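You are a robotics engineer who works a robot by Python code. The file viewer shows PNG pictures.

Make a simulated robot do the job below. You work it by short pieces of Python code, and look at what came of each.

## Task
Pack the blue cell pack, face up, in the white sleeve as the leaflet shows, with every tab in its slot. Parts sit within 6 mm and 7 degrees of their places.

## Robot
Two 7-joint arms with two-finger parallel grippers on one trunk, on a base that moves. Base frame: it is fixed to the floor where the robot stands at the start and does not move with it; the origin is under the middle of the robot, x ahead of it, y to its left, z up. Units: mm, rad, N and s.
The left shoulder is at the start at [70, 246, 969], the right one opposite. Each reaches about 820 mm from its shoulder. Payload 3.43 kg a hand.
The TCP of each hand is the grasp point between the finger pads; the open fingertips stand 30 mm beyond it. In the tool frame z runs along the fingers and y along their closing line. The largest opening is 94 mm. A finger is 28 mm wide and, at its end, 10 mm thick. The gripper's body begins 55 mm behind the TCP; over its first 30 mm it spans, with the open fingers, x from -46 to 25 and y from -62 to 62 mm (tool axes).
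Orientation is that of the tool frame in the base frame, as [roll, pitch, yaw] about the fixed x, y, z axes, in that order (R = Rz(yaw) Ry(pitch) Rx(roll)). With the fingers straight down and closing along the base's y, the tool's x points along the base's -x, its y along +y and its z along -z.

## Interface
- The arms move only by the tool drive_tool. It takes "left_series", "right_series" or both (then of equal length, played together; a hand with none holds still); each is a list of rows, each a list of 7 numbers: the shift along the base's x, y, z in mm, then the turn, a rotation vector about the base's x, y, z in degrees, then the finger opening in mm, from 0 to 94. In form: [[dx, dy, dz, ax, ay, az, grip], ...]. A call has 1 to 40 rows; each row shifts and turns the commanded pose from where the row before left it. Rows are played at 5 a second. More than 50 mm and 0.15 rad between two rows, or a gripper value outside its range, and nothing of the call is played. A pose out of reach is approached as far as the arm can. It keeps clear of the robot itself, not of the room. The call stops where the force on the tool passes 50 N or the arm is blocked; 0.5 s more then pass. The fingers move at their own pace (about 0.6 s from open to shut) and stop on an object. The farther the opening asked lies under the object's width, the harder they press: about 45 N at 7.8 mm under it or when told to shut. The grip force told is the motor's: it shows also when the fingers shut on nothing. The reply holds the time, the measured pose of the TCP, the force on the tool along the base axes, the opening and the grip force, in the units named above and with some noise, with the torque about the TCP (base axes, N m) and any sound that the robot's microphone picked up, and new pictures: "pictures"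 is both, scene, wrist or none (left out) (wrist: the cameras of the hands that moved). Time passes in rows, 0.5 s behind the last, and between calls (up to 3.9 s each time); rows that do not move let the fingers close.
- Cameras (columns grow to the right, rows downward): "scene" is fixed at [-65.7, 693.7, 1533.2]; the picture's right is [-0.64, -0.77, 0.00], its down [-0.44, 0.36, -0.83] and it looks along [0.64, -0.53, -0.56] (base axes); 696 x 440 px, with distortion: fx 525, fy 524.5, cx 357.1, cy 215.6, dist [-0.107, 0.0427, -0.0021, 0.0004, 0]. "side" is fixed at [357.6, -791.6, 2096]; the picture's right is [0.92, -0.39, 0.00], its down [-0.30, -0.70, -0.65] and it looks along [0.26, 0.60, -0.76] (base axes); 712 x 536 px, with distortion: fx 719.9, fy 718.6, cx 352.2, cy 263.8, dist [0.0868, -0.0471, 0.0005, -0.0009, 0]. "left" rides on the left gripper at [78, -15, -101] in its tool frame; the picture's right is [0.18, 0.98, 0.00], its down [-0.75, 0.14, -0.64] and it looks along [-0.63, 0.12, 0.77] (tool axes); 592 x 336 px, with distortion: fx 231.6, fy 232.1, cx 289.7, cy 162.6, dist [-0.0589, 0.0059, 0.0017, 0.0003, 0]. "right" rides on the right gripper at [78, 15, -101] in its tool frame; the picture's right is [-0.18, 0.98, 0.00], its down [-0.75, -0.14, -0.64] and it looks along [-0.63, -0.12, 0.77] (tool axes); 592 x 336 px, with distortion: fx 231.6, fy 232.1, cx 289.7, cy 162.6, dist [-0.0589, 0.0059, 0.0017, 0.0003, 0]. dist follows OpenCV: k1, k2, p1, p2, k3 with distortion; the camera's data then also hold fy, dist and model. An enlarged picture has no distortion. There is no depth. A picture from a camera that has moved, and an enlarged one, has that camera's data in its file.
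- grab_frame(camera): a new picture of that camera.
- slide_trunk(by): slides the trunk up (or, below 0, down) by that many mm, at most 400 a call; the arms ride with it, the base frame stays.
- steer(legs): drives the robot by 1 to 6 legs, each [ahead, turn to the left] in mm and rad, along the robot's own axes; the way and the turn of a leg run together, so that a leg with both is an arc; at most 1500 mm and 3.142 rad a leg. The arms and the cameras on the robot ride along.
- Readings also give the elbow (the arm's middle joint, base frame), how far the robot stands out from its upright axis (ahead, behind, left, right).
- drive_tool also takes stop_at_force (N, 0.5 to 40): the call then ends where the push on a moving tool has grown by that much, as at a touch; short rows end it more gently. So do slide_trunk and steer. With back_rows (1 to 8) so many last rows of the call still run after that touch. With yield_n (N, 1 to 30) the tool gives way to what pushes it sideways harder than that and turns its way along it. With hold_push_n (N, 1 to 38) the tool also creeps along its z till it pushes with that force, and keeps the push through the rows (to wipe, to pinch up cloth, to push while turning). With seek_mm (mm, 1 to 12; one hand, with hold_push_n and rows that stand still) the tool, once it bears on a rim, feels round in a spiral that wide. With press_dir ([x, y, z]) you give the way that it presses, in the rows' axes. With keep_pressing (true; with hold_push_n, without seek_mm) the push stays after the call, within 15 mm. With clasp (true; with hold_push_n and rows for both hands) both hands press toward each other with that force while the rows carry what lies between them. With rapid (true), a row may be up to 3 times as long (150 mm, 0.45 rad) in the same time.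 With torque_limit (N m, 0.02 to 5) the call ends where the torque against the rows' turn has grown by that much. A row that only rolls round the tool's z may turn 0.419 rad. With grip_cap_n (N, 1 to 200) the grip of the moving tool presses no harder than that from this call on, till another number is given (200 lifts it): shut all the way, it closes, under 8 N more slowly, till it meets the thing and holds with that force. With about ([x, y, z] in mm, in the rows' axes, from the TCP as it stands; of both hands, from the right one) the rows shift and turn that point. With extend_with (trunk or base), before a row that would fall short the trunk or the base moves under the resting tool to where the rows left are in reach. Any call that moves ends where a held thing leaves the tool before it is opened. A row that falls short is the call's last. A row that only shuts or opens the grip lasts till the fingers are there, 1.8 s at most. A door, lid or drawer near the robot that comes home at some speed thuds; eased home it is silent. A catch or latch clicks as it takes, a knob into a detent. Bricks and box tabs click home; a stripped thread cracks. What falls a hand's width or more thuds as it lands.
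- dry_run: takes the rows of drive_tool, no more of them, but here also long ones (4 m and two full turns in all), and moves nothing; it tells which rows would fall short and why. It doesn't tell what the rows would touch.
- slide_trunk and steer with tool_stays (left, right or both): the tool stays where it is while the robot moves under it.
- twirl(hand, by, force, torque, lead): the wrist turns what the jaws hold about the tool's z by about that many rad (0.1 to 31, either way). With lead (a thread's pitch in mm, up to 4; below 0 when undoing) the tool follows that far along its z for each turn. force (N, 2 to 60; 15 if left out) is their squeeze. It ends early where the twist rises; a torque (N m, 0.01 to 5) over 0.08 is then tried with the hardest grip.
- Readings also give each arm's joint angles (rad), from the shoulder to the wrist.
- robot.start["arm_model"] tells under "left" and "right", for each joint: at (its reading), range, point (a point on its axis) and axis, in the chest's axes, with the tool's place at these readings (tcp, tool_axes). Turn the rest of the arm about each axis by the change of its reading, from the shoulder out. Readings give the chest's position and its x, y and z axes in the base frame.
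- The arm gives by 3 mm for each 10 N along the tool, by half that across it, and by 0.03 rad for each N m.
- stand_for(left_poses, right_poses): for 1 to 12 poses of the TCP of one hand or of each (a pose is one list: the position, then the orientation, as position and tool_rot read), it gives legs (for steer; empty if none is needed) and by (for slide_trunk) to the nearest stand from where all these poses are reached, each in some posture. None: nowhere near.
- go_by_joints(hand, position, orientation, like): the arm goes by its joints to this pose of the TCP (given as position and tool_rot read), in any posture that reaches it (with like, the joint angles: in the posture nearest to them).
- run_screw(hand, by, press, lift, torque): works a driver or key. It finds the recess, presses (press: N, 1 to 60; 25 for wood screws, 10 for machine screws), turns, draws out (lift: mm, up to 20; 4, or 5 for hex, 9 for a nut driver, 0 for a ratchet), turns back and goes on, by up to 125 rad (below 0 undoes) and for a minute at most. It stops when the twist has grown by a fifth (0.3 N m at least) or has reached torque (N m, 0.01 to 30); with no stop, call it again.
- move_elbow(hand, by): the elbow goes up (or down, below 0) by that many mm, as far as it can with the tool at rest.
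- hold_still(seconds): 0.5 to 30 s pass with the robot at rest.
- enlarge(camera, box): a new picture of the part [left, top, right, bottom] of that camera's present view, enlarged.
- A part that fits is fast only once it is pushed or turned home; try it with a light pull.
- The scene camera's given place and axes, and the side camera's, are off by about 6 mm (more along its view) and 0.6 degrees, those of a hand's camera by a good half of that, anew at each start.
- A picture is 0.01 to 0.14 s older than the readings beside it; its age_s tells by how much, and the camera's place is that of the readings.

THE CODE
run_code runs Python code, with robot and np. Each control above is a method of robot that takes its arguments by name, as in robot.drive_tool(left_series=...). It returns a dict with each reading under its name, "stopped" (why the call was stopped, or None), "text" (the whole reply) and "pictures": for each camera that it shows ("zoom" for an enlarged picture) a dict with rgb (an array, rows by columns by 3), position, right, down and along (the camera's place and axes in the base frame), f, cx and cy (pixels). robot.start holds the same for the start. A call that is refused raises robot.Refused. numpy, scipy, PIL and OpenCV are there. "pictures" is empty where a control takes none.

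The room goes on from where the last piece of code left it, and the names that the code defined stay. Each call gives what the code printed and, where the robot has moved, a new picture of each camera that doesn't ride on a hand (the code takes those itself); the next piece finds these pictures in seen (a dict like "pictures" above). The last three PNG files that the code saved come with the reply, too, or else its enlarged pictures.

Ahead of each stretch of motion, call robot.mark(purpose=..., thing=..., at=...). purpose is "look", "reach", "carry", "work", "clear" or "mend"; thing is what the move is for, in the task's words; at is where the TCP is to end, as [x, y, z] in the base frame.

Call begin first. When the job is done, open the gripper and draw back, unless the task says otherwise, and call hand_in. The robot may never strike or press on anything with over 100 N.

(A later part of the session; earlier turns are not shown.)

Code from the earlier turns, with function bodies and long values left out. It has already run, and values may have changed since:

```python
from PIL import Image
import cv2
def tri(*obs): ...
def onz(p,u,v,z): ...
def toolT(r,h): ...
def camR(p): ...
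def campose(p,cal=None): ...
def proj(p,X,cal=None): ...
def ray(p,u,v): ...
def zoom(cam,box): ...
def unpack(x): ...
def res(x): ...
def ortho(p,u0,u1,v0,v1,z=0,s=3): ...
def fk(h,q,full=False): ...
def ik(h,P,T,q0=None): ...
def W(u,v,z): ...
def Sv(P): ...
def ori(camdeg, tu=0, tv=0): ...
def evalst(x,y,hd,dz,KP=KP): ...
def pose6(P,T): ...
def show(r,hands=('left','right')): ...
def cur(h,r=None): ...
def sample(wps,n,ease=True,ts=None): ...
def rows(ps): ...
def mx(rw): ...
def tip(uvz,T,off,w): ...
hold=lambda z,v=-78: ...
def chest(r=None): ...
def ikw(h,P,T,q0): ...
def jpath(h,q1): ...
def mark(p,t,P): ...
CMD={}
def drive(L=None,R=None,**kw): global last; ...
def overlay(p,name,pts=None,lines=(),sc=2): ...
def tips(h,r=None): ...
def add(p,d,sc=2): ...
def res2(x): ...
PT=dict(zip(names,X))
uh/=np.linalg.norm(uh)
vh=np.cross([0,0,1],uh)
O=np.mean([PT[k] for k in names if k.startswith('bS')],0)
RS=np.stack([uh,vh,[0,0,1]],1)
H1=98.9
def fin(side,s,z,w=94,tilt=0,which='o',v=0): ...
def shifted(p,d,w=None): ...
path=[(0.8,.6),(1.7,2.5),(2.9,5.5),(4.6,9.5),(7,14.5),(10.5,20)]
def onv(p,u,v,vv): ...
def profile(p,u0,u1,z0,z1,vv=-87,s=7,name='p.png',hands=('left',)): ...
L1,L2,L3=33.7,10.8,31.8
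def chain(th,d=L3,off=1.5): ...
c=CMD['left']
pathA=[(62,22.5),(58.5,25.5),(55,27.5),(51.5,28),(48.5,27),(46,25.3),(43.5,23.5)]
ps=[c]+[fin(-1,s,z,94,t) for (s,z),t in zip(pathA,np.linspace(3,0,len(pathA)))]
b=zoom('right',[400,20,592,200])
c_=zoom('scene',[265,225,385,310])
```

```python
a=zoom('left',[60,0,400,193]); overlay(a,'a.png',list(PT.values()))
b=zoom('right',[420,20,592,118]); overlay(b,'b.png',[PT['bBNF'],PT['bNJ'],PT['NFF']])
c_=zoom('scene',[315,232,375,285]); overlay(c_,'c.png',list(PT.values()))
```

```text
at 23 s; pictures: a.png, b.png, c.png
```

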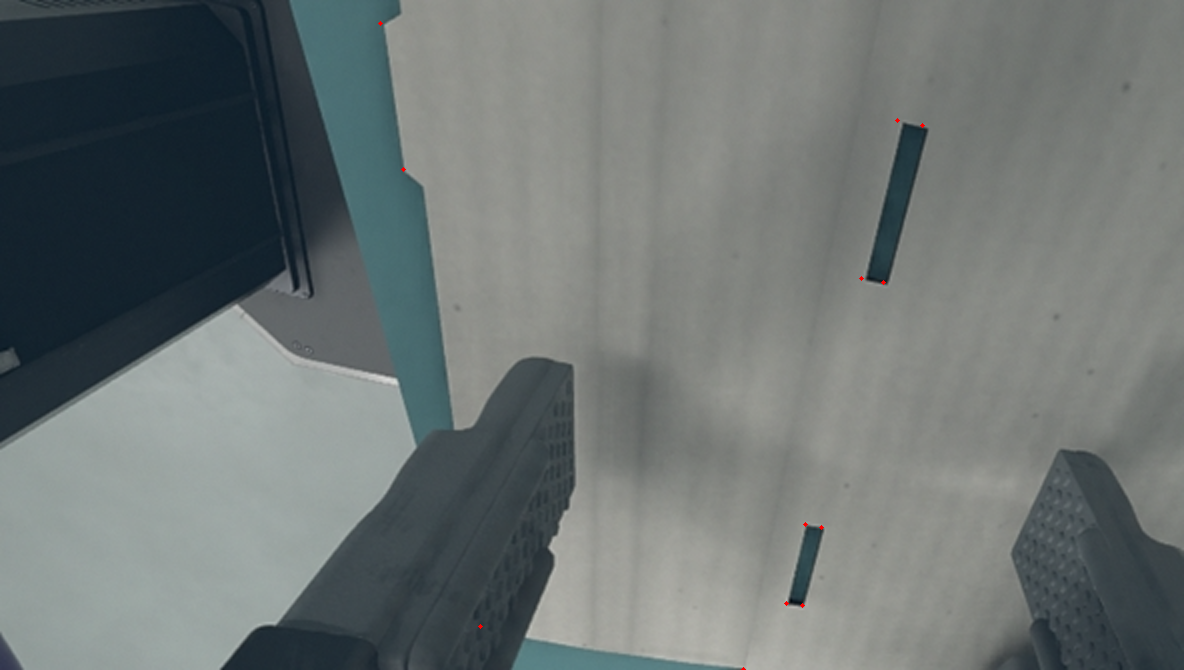

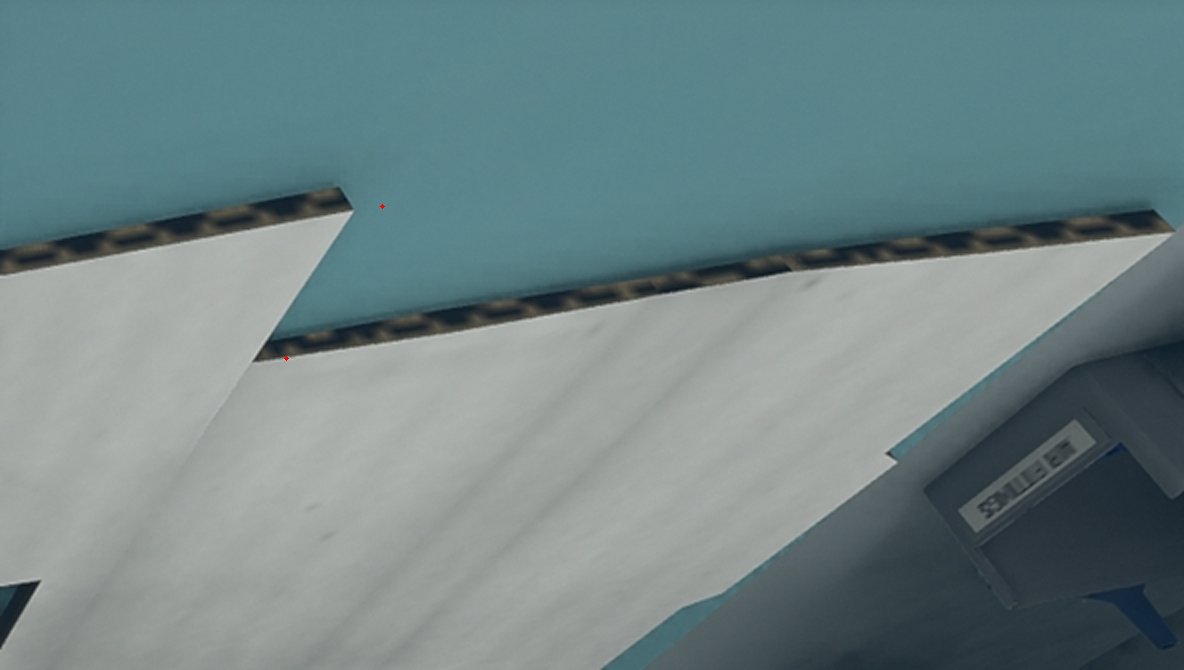

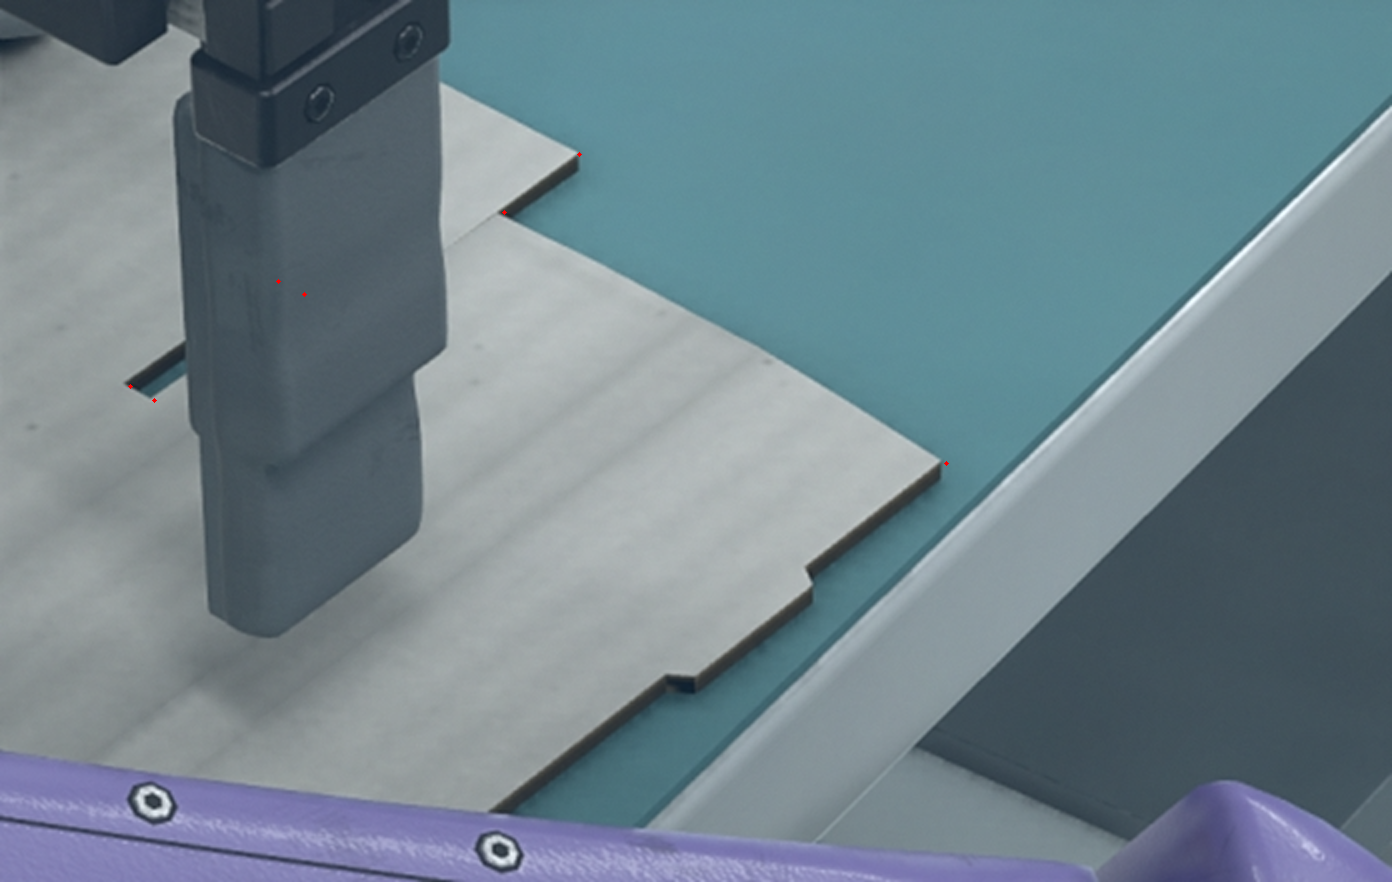

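```python
def pad(side,s,z,x=0,dep=0,tv=0,psi=0,tilt=3,w=94):
    T=ori(90-side*psi,side*tilt,tv)
    return tip((side*(H1+s),x,z),T,(x,side*w/2,30-dep),w)
def scoop(side,ds=0,dz=0):
    A=[(78.5,-1.4,0,2.5),(76,-1.4,0,2.5),(73.6,-1.4,0,2.5),(73.3,.5,3,2.5),(73,3.5,8,2.5),(72.6,7,14,2.5),(72.1,10.5,19,2)]
    B=[(71.7,13,19,-1.5),(71,16,15,-2.5),(70,19,9,-2.5),(68.7,22,3,-2),(67,25,0,0)]
    return [pad(side,s+ds,z+dz,-13.5,0,tv,ps) for s,z,tv,ps in A]+[pad(side,s+ds,z+dz,13.5,9,tv,ps) for s,z,tv,ps in B]
sc=scoop(-1); c=CMD['left']
ps=sample([c,shifted(sc[0],(-.5,0,8)),sc[0]],7)+sc[1:]
print(mx(rows(ps)), robot.dry_run(left_series=rows(ps))['text'])
mark("mend","near side flap of the white sleeve",ps[-1][0])
r=drive(L=ps)
print([Sv(t) for t in tips('left')])
b=zoom('right',[400,20,592,200]); profile(b,-190,-50,-10,80,vv=-85)
c_=zoom('scene',[300,230,375,290]); Image.fromarray(c_['rgb']).save('c.png')
a=zoom('left',[130,60,330,175]); Image.fromarray(a['rgb']).save('a.png')
```

```text
(np.float64(11.1), np.float64(0.105)) every row is in reach
stopped: None t 26.5
left uvz [-121.6   -0.    47.7] F [-10.8   1.9   2.4] M [-0.05, 0.37, -0.09] w 94.0 g 0.1 q [2.19, 1.05, 1.33, 2.27, -0.54, -1.96, 0.32]
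right uvz [  2.4 -78.7  33.6] F [ 6.3  1.3 20.5] M [0.02, 0.05, -0.05] w 36.5 g 0.0 q [2.5, -0.22, 0.6, 1.4, 0.53, -1.03, -0.91]
>> ["left joints allow a turn about the tool's z of: [4.014, -3.142]"]
[array([-73.4,  13.4,  19.6]), array([-167.4,   13.9,   15.9]), array([-73.6, -13.6,  19.5]), array([-167.5,  -13.1,   15.8])]
at 27 s; pictures: scene, side, p.png, c.png, a.png
```

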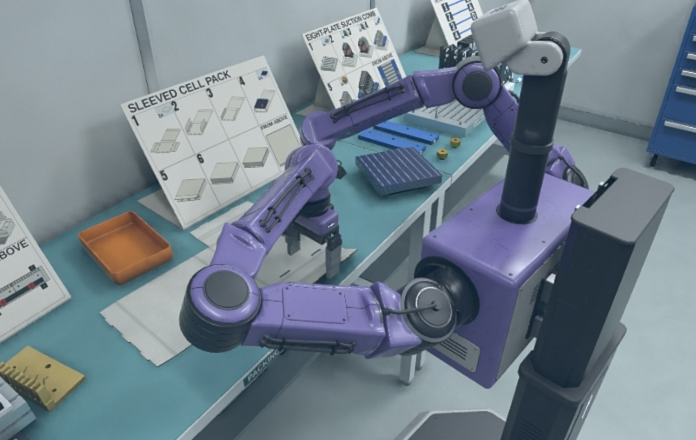

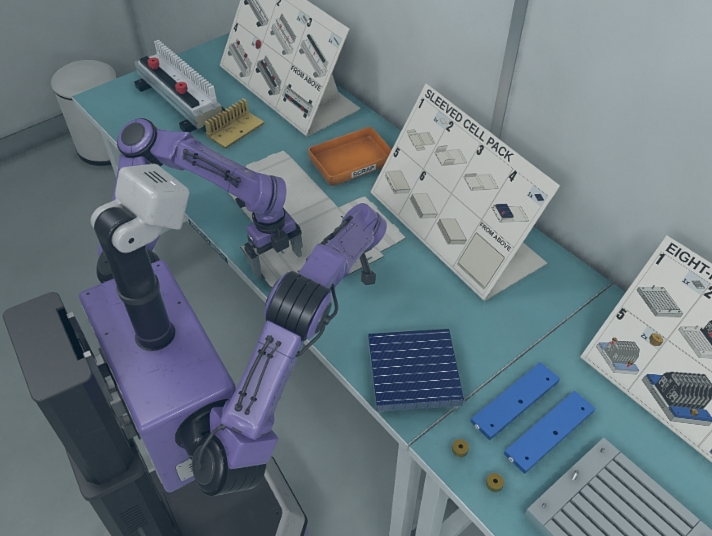

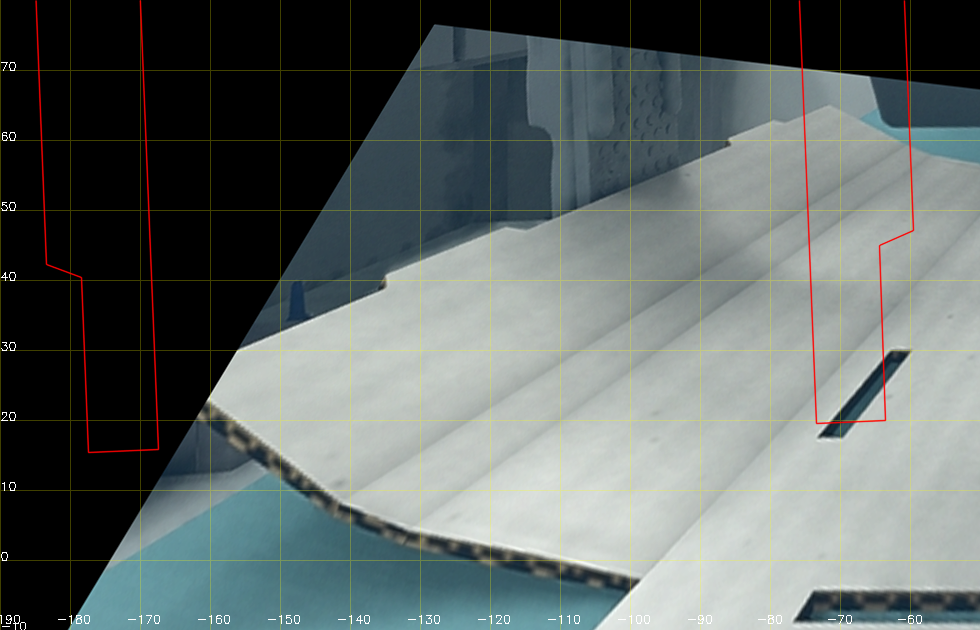

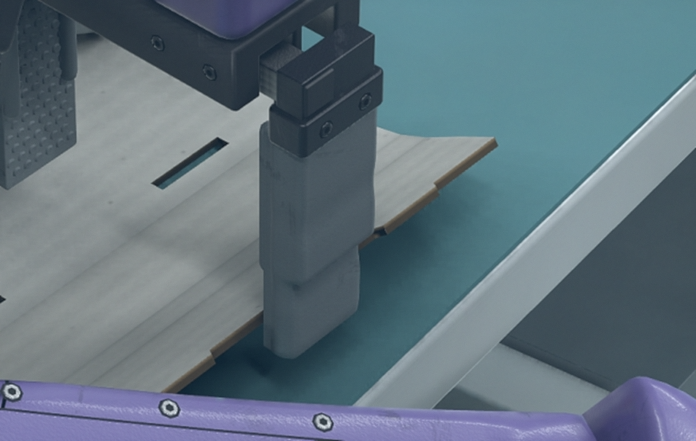

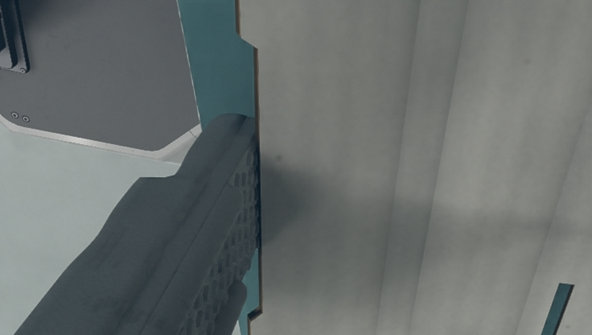

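```python
c=CMD['left']
pathA=[(63,18.7),(58.5,21.3),(54,23),(50,23.5),(46.5,23.5),(43.5,23)]
ps=[c]+[fin(-1,s,z,94,t) for (s,z),t in zip(pathA,np.linspace(3,0,len(pathA)))]
mark("work","near side flap of the white sleeve",ps[-1][0])
r=drive(L=ps)
def looknear():
    print([Sv(t)[[0,2]] for t in tips('left')[:2]])
    b=zoom('right',[370,20,592,240]); profile(b,-170,-30,-10,80,vv=-85)
    c_=zoom('scene',[270,215,365,290]); Image.fromarray(c_['rgb']).save('c.png')
    a=zoom('left',[130,0,450,200]); Image.fromarray(a['rgb']).save('a.png')
looknear()
```

```text
stopped: None t 28.2
left uvz [-94.8  -0.1  52.3] F [-4.1  1.4  2.4] M [-0.02, 0.15, -0.14] w 94.0 g 0.2 q [2.18, 1.0, 1.32, 2.15, -0.5, -1.98, 0.26]
right uvz [  2.5 -78.7  33.5] F [ 3.6  0.4 21.4] M [0.02, 0.13, -0.07] w 36.5 g 0.1 q [2.51, -0.22, 0.6, 1.4, 0.53, -1.03, -0.91]
>> ["left joints allow a turn about the tool's z of: [4.014, -3.316]"]
[array([-47.9,  22. ]), array([-141.9,   22.5])]
at 28 s; pictures: scene, side, p.png, c.png, a.png
```

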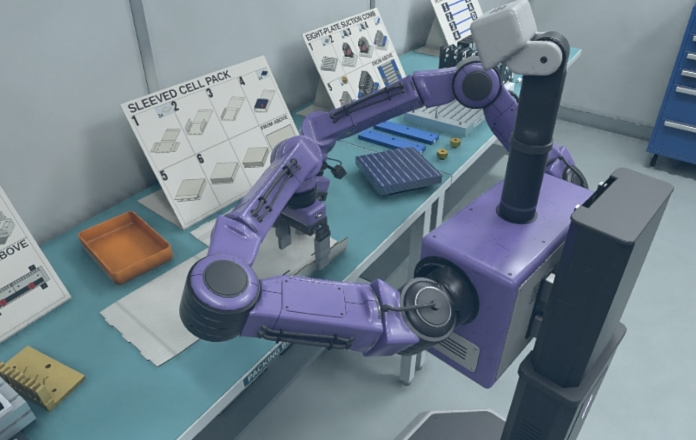

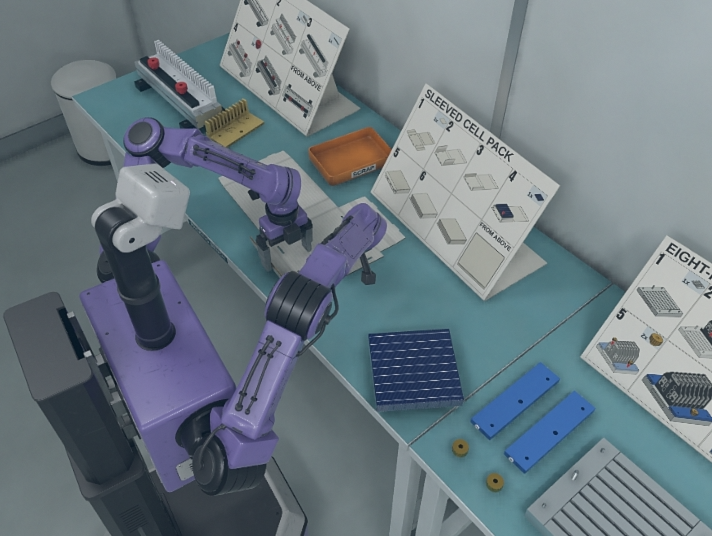

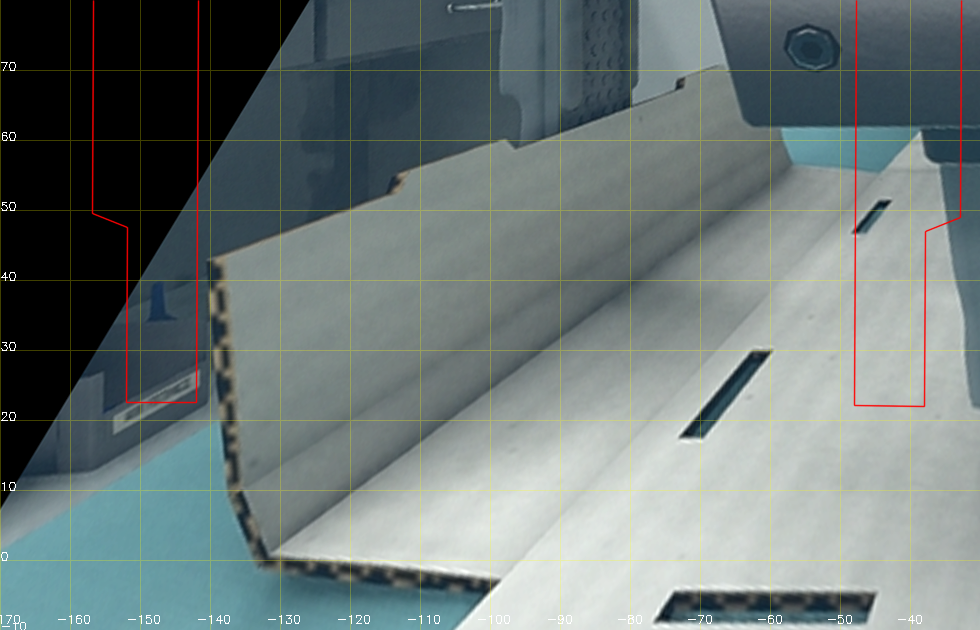

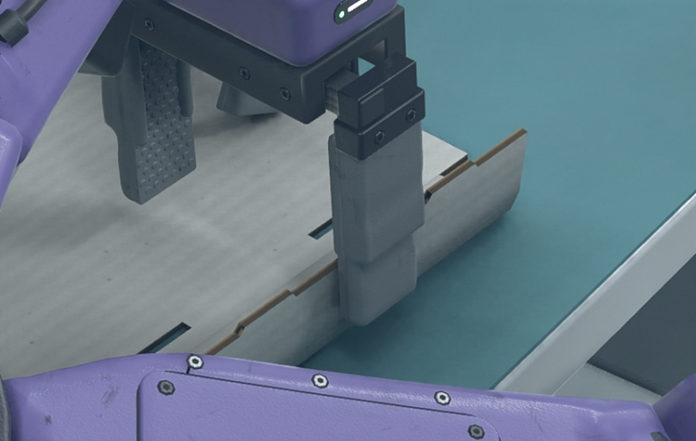

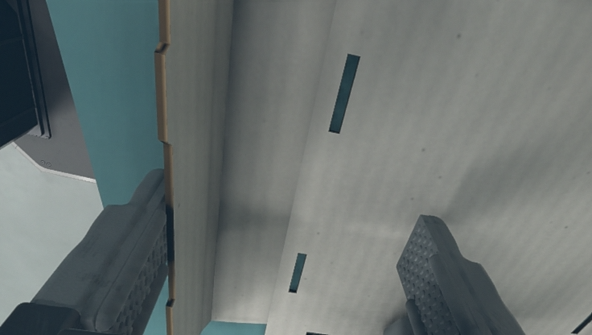

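```python
def raisepath(side,th1s=(14,26,40,55,70,84,96,104,108),d=10.5,t2=58,t3=7):
    out=[]
    for i,t1 in enumerate(th1s):
        s,z=chain((t1,t2+(4 if i==0 else 0),t3+(7 if i==0 else 0)),d,-0.5); out.append(fin(side,s,z,94,0))
    return out
ps=[CMD['left']]+raisepath(-1)
print([Sv(p[0])[[0,2]]+[-47,-30] for p in ps], robot.dry_run(left_series=rows(ps))['text'])
mark("work","near side wall of the white sleeve",ps[-1][0])
r=drive(L=ps); looknear()
```

```text
[array([-142.4,   23. ]), array([-133.7,   27.9]), array([-129.6,   34.8]), array([-120. ,   41.2]), array([-108.3,   45.2]), array([-96.,  46.]), array([-84.7,  43.9]), array([-75.6,  40. ]), array([-70.1,  36.3]), array([-67.5,  34.2])] every row is in reach
stopped: None t 30.3
left uvz [-18.4   0.8  64.8] F [ 1.  -0.9  5.6] M [-0.02, 0.23, 0.06] w 93.9 g 0.1 q [2.11, 0.85, 1.32, 1.84, -0.51, -2.02, 0.13]
right uvz [  2.5 -78.7  33.5] F [ 3.3  1.  20.2] M [0.03, 0.05, -0.07] w 36.5 g 0.0 q [2.51, -0.22, 0.6, 1.4, 0.53, -1.03, -0.9]
>> ["left joints allow a turn about the tool's z of: [3.84, -4.189]"]
[array([28.2, 34.5]), array([-65.7,  35.1])]
at 30 s; pictures: scene, side, p.png, c.png, a.png
```

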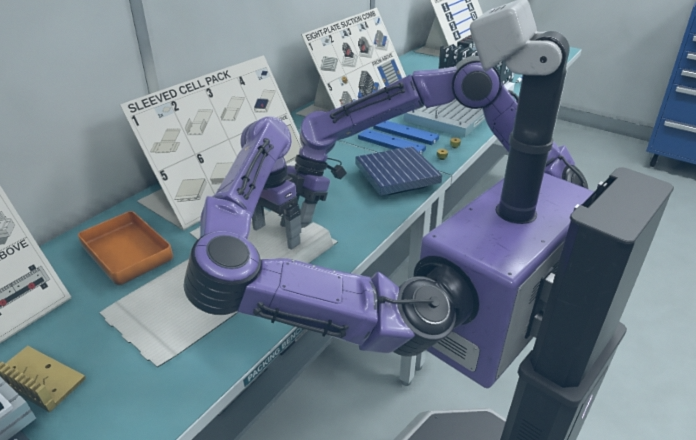

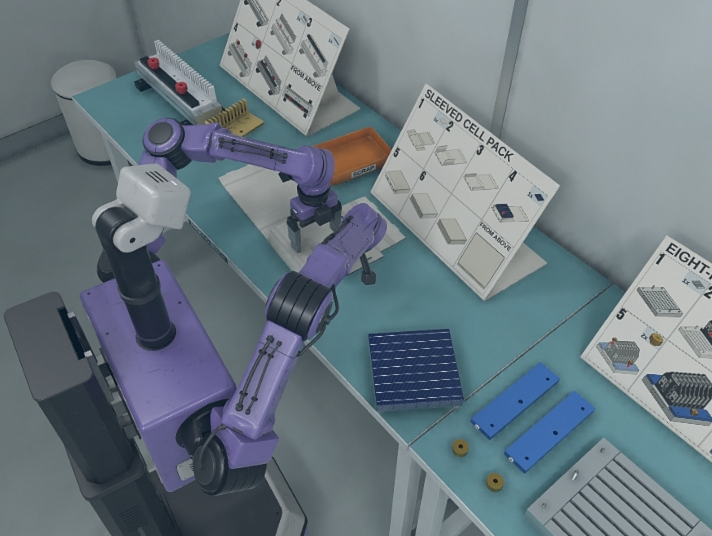

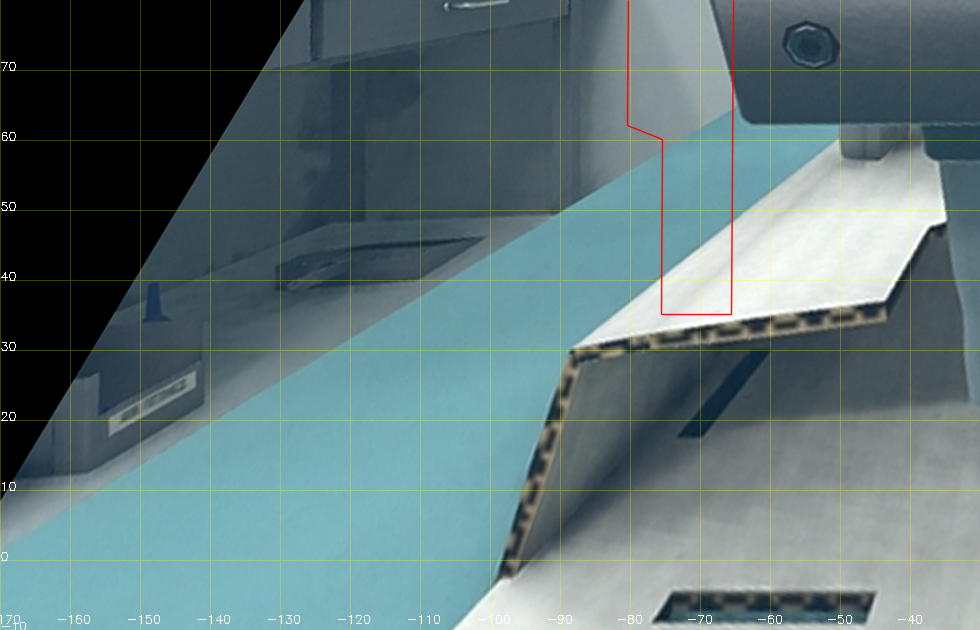

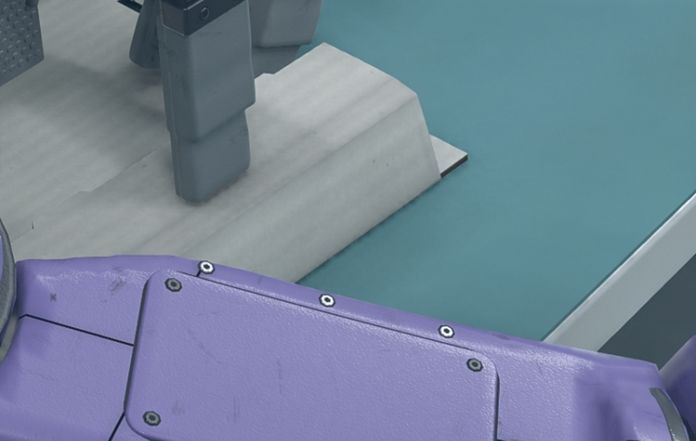

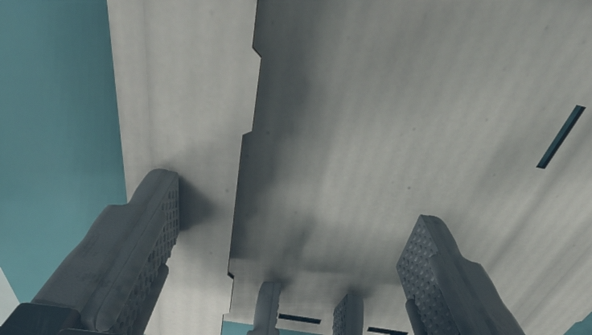

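```python
scf=scoop(1,0.5); c=CMD['left']; st=shifted(scf[0],(1.5,0,0.6))
ps=sample([c,shifted(c,(12,0,24)),shifted(c,(70,0,30)),shifted(st,(-2,0,18)),st],13)
print(mx(rows(ps)), robot.dry_run(left_series=rows(ps+scf[1:]))['text'])
mark("reach","far side flap of the white sleeve",ps[-1][0])
r=drive(L=ps); print(Sv(ps[-1][0]),[Sv(t) for t in tips('left')])
b=zoom('right',[370,20,592,240]); profile(b,-170,-30,-10,80,vv=-85)
a=zoom('left',[330,100,450,170]); Image.fromarray(a['rgb']).save('a.png')
b=zoom('right',[0,80,260,300]); profile(b,40,200,-10,80,vv=-85,name='q.png')
```

```text
(np.float64(25.1), np.float64(0.021)) every row is in reach
stopped: None t 33.4
left uvz [136.7   2.6  30.4] F [0.2 0.2 0.3] M [-0.04, -0.0, -0.01] w 94.0 g 0.1 q [1.87, 0.46, 1.35, 1.02, -0.57, -2.07, -0.31]
right uvz [  2.5 -78.6  33.5] F [ 2.7  0.6 19.7] M [0.01, 0.05, -0.06] w 36.5 g 0.0 q [2.51, -0.22, 0.6, 1.4, 0.53, -1.03, -0.9]
>> ["left joints allow a turn about the tool's z of: [3.142, -4.014]"]
[134.7   2.   31.6] [array([182.6,  14. ,  -2. ]), array([88.9, 18.2,  2.9]), array([181.4, -12.9,  -2. ]), array([87.7, -8.8,  2.9])]
at 33 s; pictures: scene, side, p.png, a.png, q.png
```

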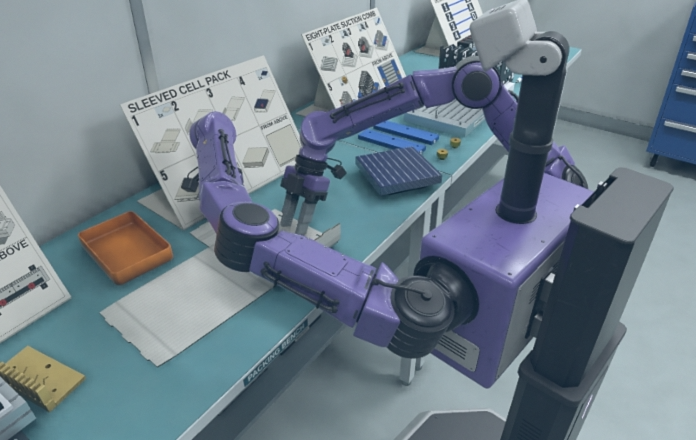

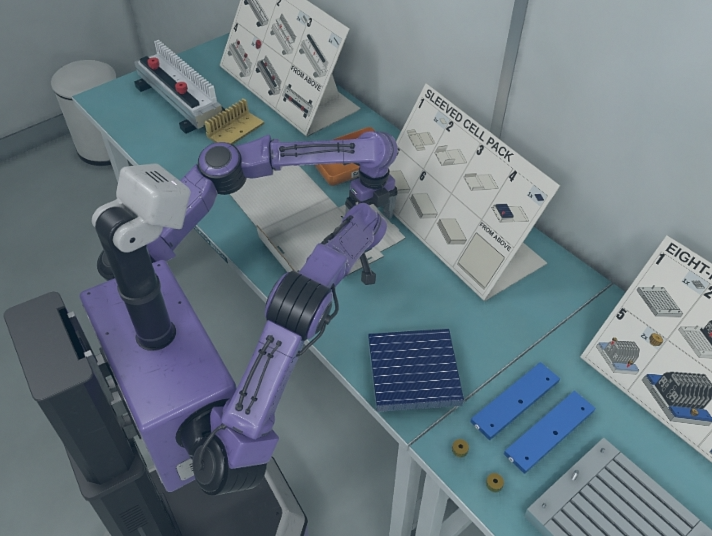

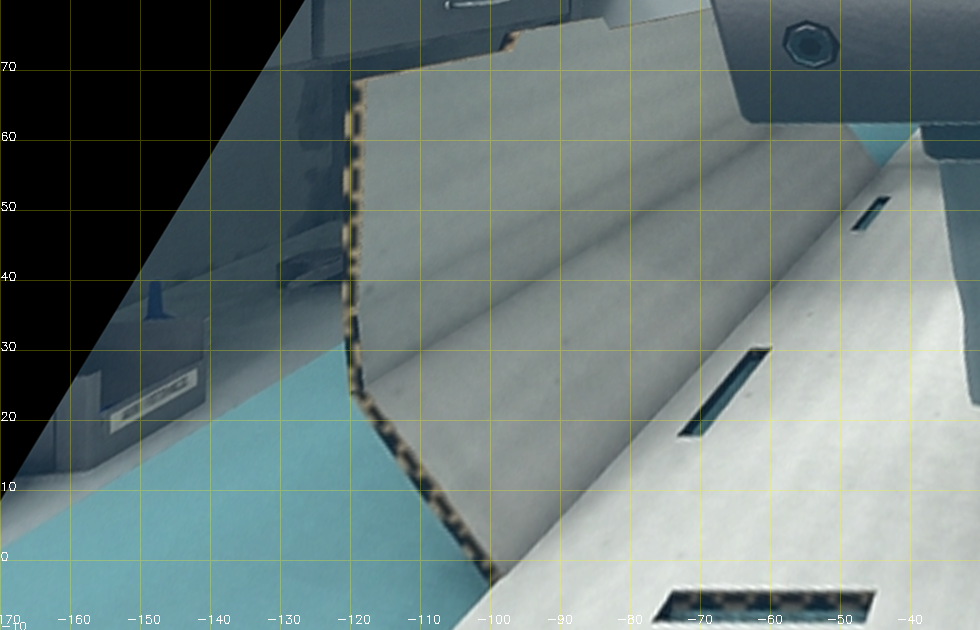

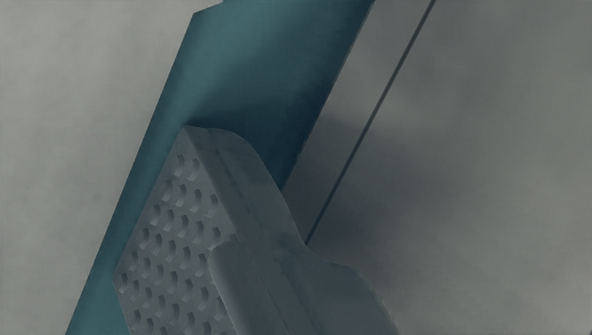

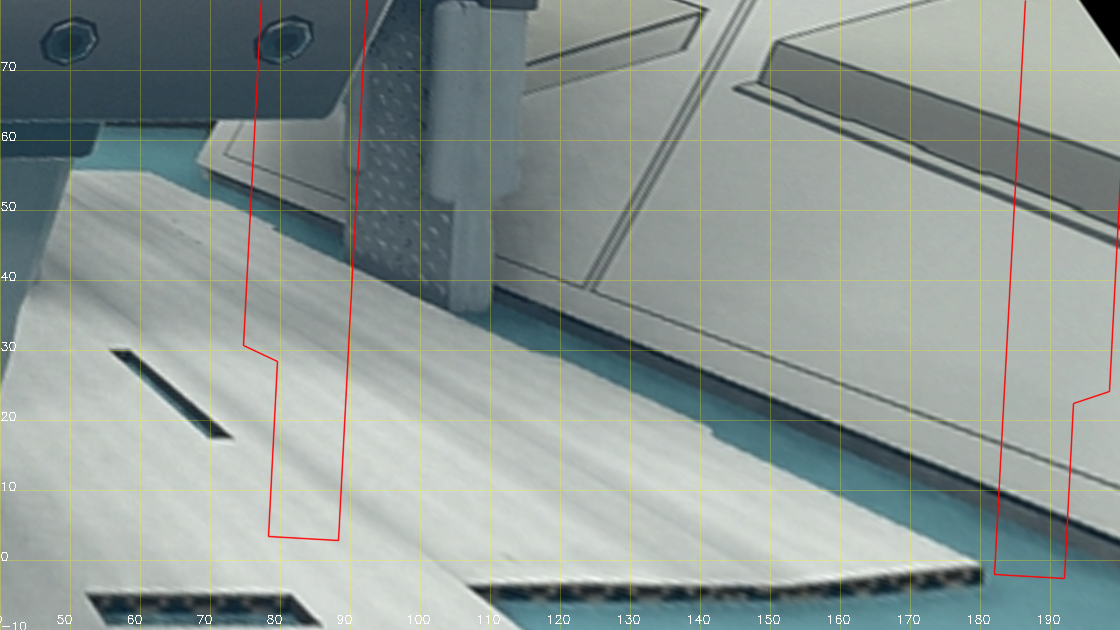

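```python
scf=scoop(1,-2.0,0.4); c=CMD['left']
ps=[c]+scf+[fin(1,s-1.5,z+.5,94,t) for (s,z),t in zip(pathA,np.linspace(3,0,len(pathA)))]
mark("work","far side flap of the white sleeve",ps[-1][0])
r=drive(L=ps)
def lookfar():
    print([Sv(t)[[0,2]] for t in tips('left')[:2]])
    b=zoom('right',[0,80,260,300]); profile(b,30,170,-10,80,vv=-88.5)
    c_=zoom('side',[315,170,415,260]); Image.fromarray(c_['rgb']).save('c.png')
    a=zoom('left',[170,0,500,210]); Image.fromarray(a['rgb']).save('a.png')
lookfar()
```

```text
stopped: None t 37.3
left uvz [97.3 -0.1 53.5] F [ 0.1 -0.2  0.2] M [0.02, -0.01, -0.02] w 94.0 g 0.0 q [1.96, 0.61, 1.35, 1.32, -0.59, -2.03, -0.13]
right uvz [  0.7 -78.2  34.6] F [-0.2 -0.3 19.6] M [-0.02, 0.16, 0.15] w 36.7 g 0.0 q [2.51, -0.22, 0.6, 1.4, 0.53, -1.04, -0.91]
>> ["left joints allow a turn about the tool's z of: [3.491, -4.189]"]
[array([144.4,  23.6]), array([50.4, 23.4])]
at 37 s; pictures: scene, side, p.png, c.png, a.png
```

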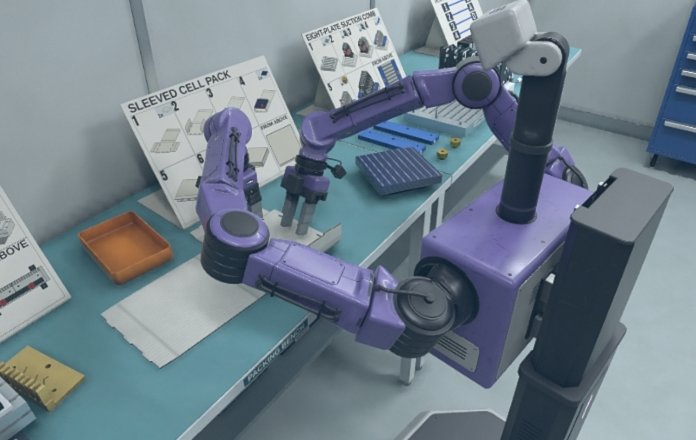

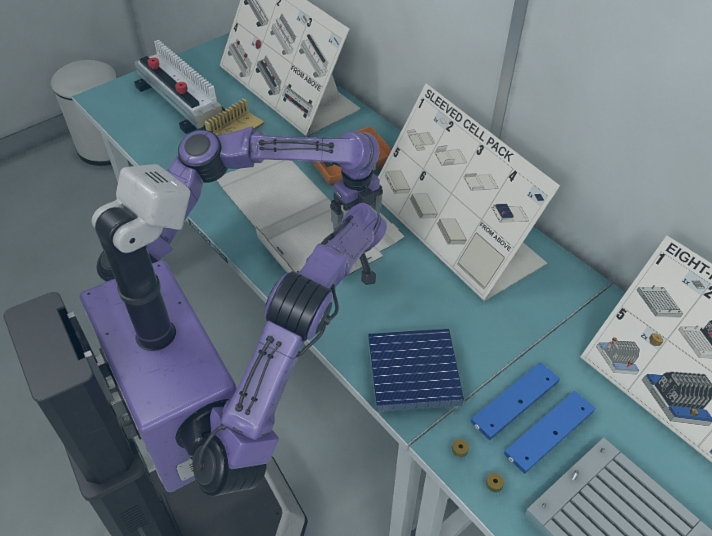

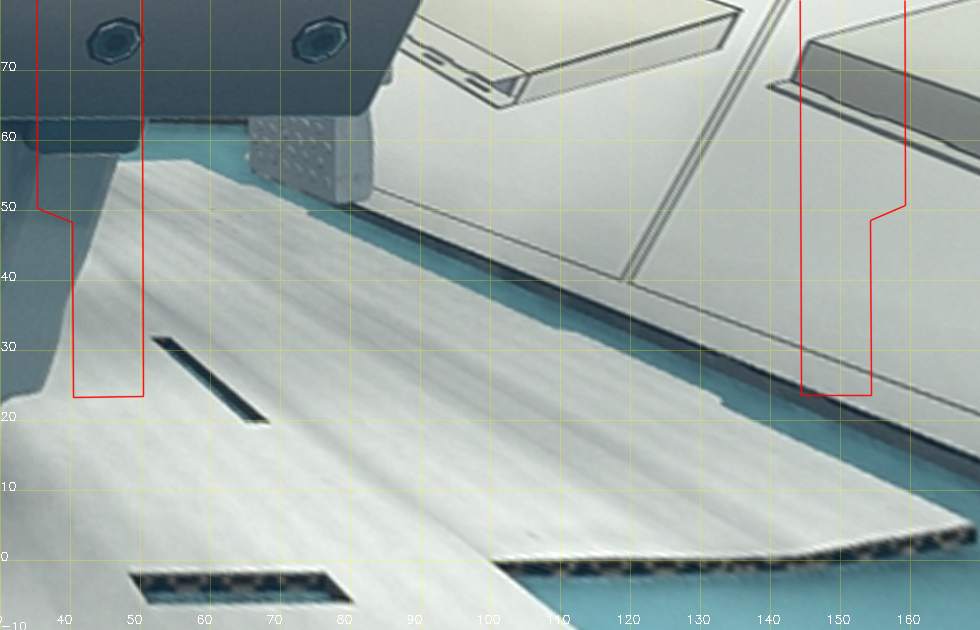

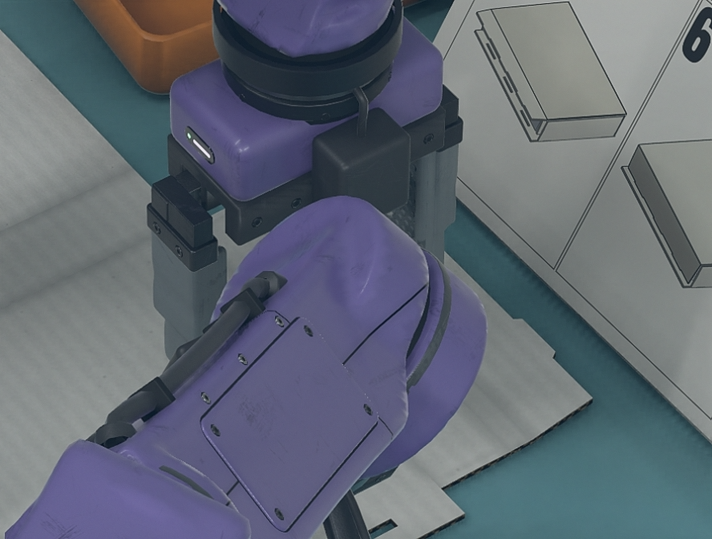

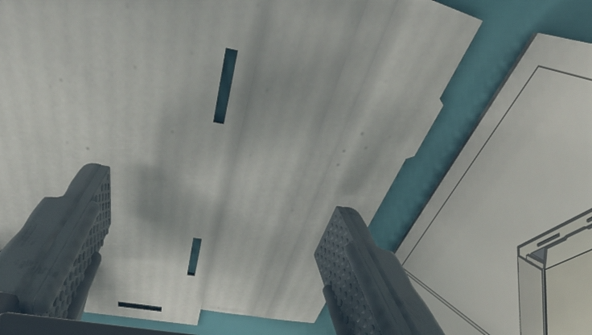

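```python
a=zoom('left',[170,0,500,210])
for k,(u,v) in {'FFB':(482,20),'edge':(372,240),'S3ob':(238,50),'S3of':(224,124),'S3if':(213,122),'FFF':(314,323)}.items(): print(k,Sv(onz(a,u,v,O[2])))
def here(h,w=None):
    P,T,ww=cur(h); return (P,T,CMD[h][2] if w is None else w)
c=here('left')
st=pad(1,79.5,-1.8,-13.5,0,0,2.5); en=pad(1,73,-1.8,-13.5,0,0,2.5)
ps=sample([c,shifted(st,(0,0,8)),st],7)+[pad(1,76,-1.8,-13.5,0,0,2.5),en,en,en]
mark("mend","far side flap of the white sleeve",en[0])
r=drive(L=ps); print(Sv(en[0]),[Sv(t) for t in tips('left')])
a=zoom('left',[330,100,450,170]); b=zoom('right',[90,140,190,200])
```

```text
FFB [174.2  84.9   0. ]
edge [181.3 -13.9   0. ]
S3ob [89.7 59.1  0. ]
S3of [89.9 31.3  0. ]
S3if [85.1 31.2  0. ]
FFF [175.3 -85.6   0. ]
stopped: None t 39.7
left uvz [130.2   1.   31.1] F [14.6 -1.9 -0.1] M [-0.08, -0.45, 0.14] w 94.1 g 0.3 q [1.86, 0.5, 1.38, 1.1, -0.6, -2.06, -0.26]
right uvz [  0.7 -78.2  34.6] F [-3.1  0.5 21. ] M [0.03, 0.14, 0.14] w 36.7 g 0.0 q [2.51, -0.22, 0.6, 1.4, 0.53, -1.04, -0.91]
>> ["left joints allow a turn about the tool's z of: [3.316, -4.014]"]
[127.2   2.   30.6] [array([176.5,  12.9,  -0.7]), array([82.5, 16.3,  3. ]), array([175.5, -14.1,  -0.8]), array([ 81.5, -10.7,   3. ])]
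at 40 s; pictures: scene, side, 110_zoom.png, 112_zoom.png, 113_zoom.png
```

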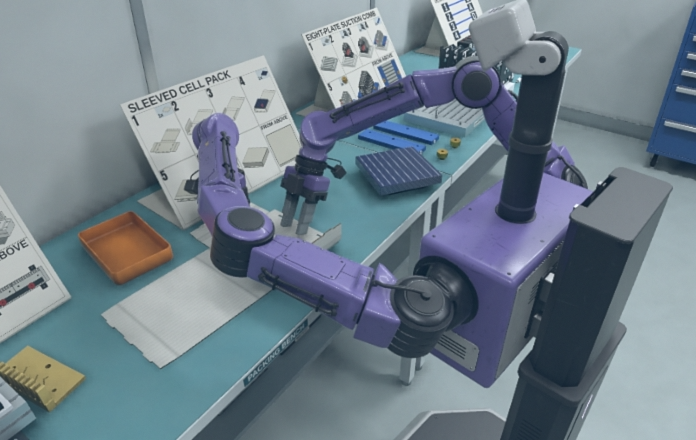

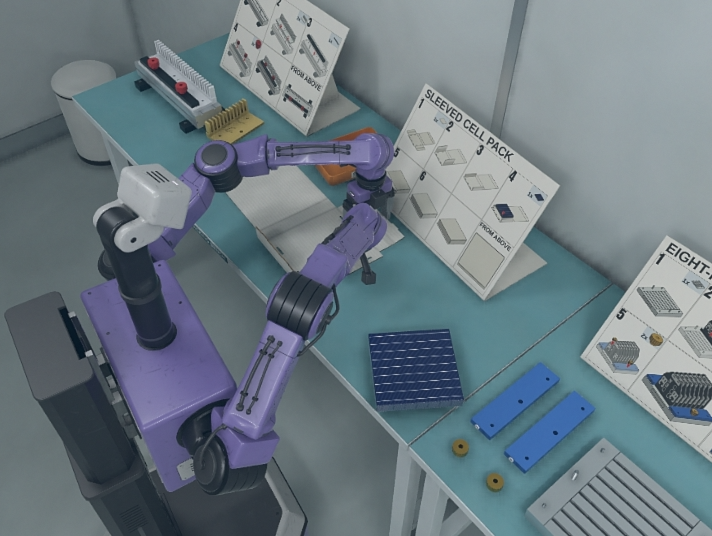

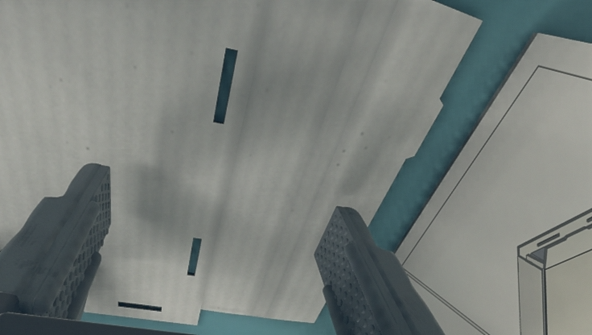

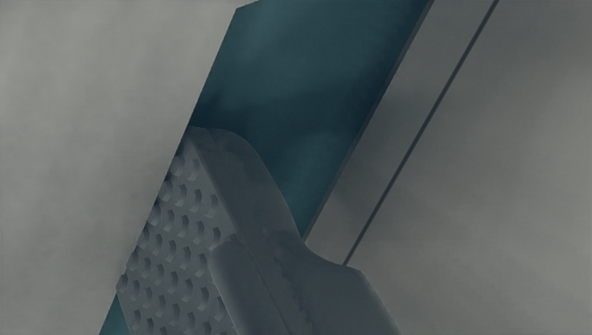

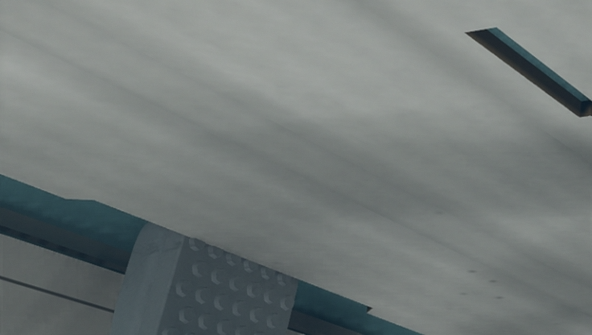

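```python
ps=[CMD['left']]+scoop(1,0,-.4)[3:]
mark("work","far side flap of the white sleeve",ps[-1][0])
r=drive(L=ps); print(Sv(ps[-1][0])); lookfar()
```

```text
stopped: None t 42.1
left uvz [122.6   2.2  49.5] F [11.6  2.1  3.5] M [-0.03, -0.4, 0.17] w 94.0 g 0.3 q [1.92, 0.51, 1.35, 1.11, -0.54, -2.1, -0.2]
right uvz [  0.3 -78.   34.6] F [-3.7 -0.2 19.9] M [0.01, 0.15, 0.21] w 36.9 g 0.0 q [2.51, -0.22, 0.6, 1.4, 0.53, -1.04, -0.9]
>> ["left joints allow a turn about the tool's z of: [3.316, -4.014]"]
[120.1   0.   48. ]
[array([168.2,  17.5]), array([74.2, 21.6])]
at 42 s; pictures: scene, side, p.png, c.png, a.png
```

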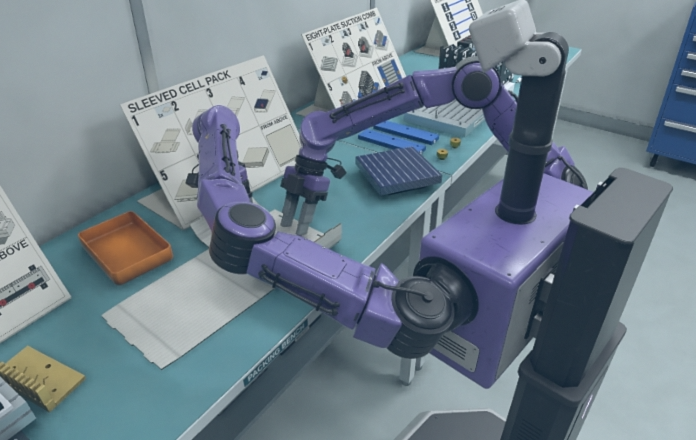

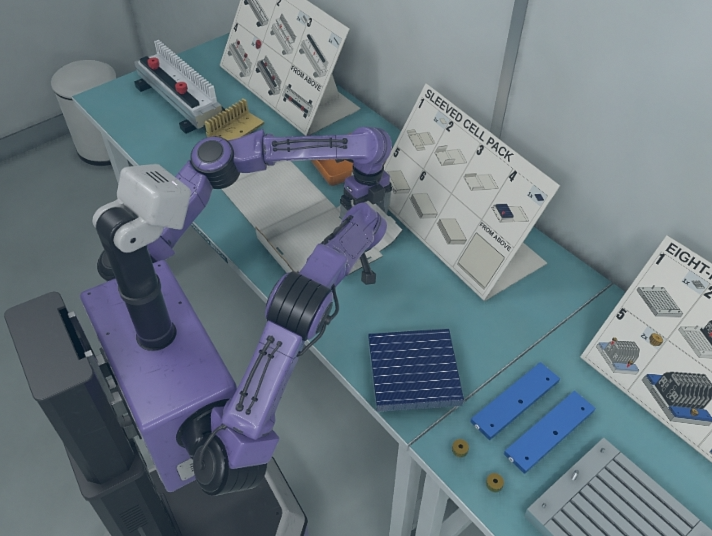

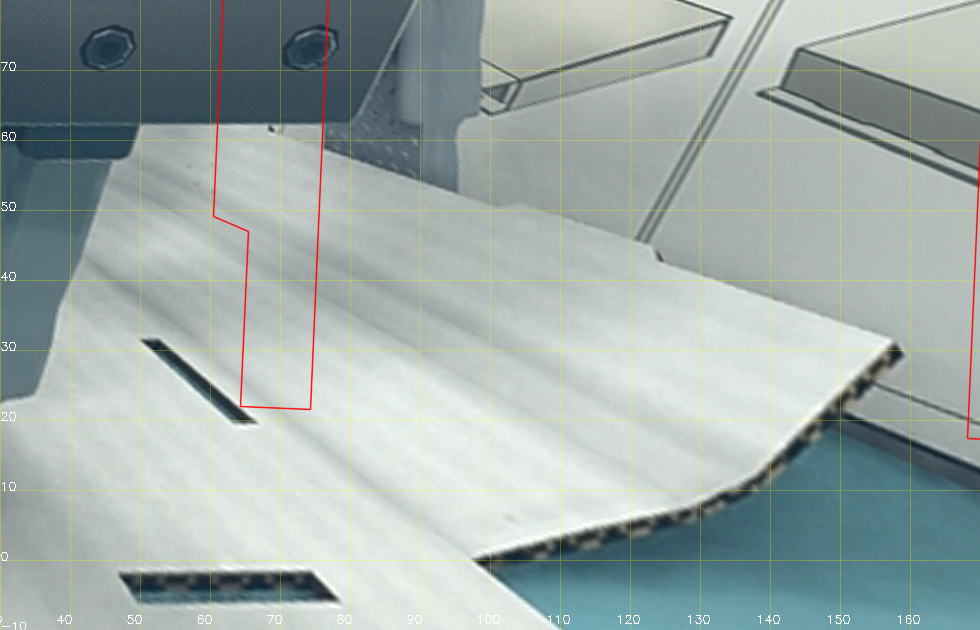

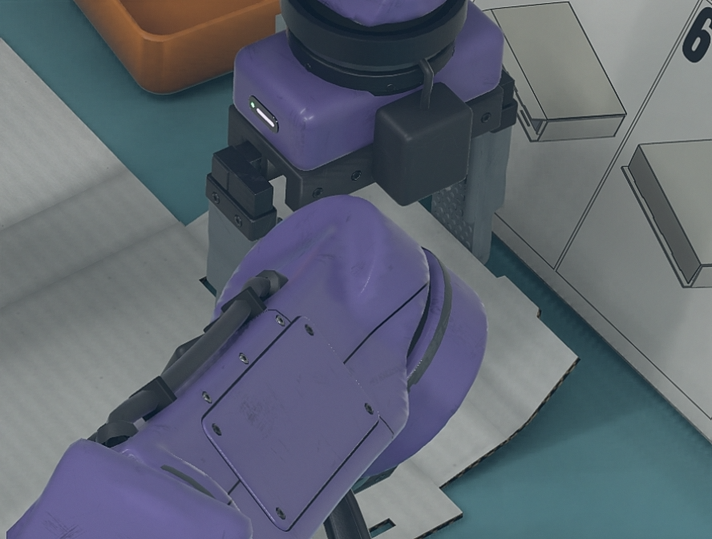

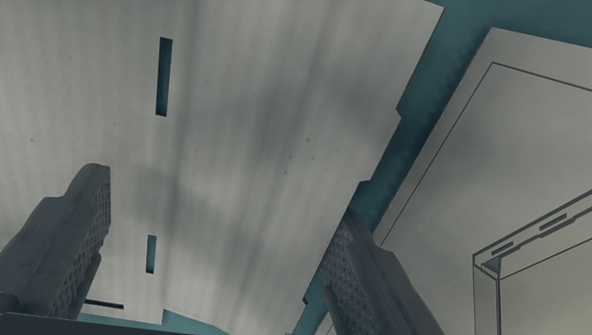

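```python
ps=[CMD['left']]+[fin(1,s,z-1,94,t) for (s,z),t in zip([(62,19),(55,22.5),(48.5,23.5),(42,24)],(2.5,1.5,.5,0))]+[shifted(p,(0,0,-1)) for p in raisepath(1,(14,26,40,55,70,84,94,99))]
print(mx(rows(ps)),robot.dry_run(left_series=rows(ps))['text'])
mark("work","far side wall of the white sleeve",ps[-1][0])
r=drive(L=ps); print(Sv(ps[-1][0])); lookfar()
```

```text
(np.float64(12.4), np.float64(0.017)) every row is in reach
stopped: None t 44.9
left uvz [26.4 -1.3 70.1] F [0.2 2.  4.1] M [0.03, -0.21, 0.1] w 94.0 g 0.0 q [2.05, 0.77, 1.36, 1.65, -0.54, -2.05, 0.05]
right uvz [  0.2 -78.1  34.6] F [ 1.1  0.2 19.3] M [0.03, 0.1, 0.19] w 36.9 g 0.1 q [2.51, -0.22, 0.6, 1.4, 0.52, -1.04, -0.91]
>> ["left joints allow a turn about the tool's z of: [3.665, -4.189]"]
[26.5  0.  67.7]
[array([73.6, 40.3]), array([-20.4,  39.9])]
at 45 s; pictures: scene, side, p.png, c.png, a.png
```

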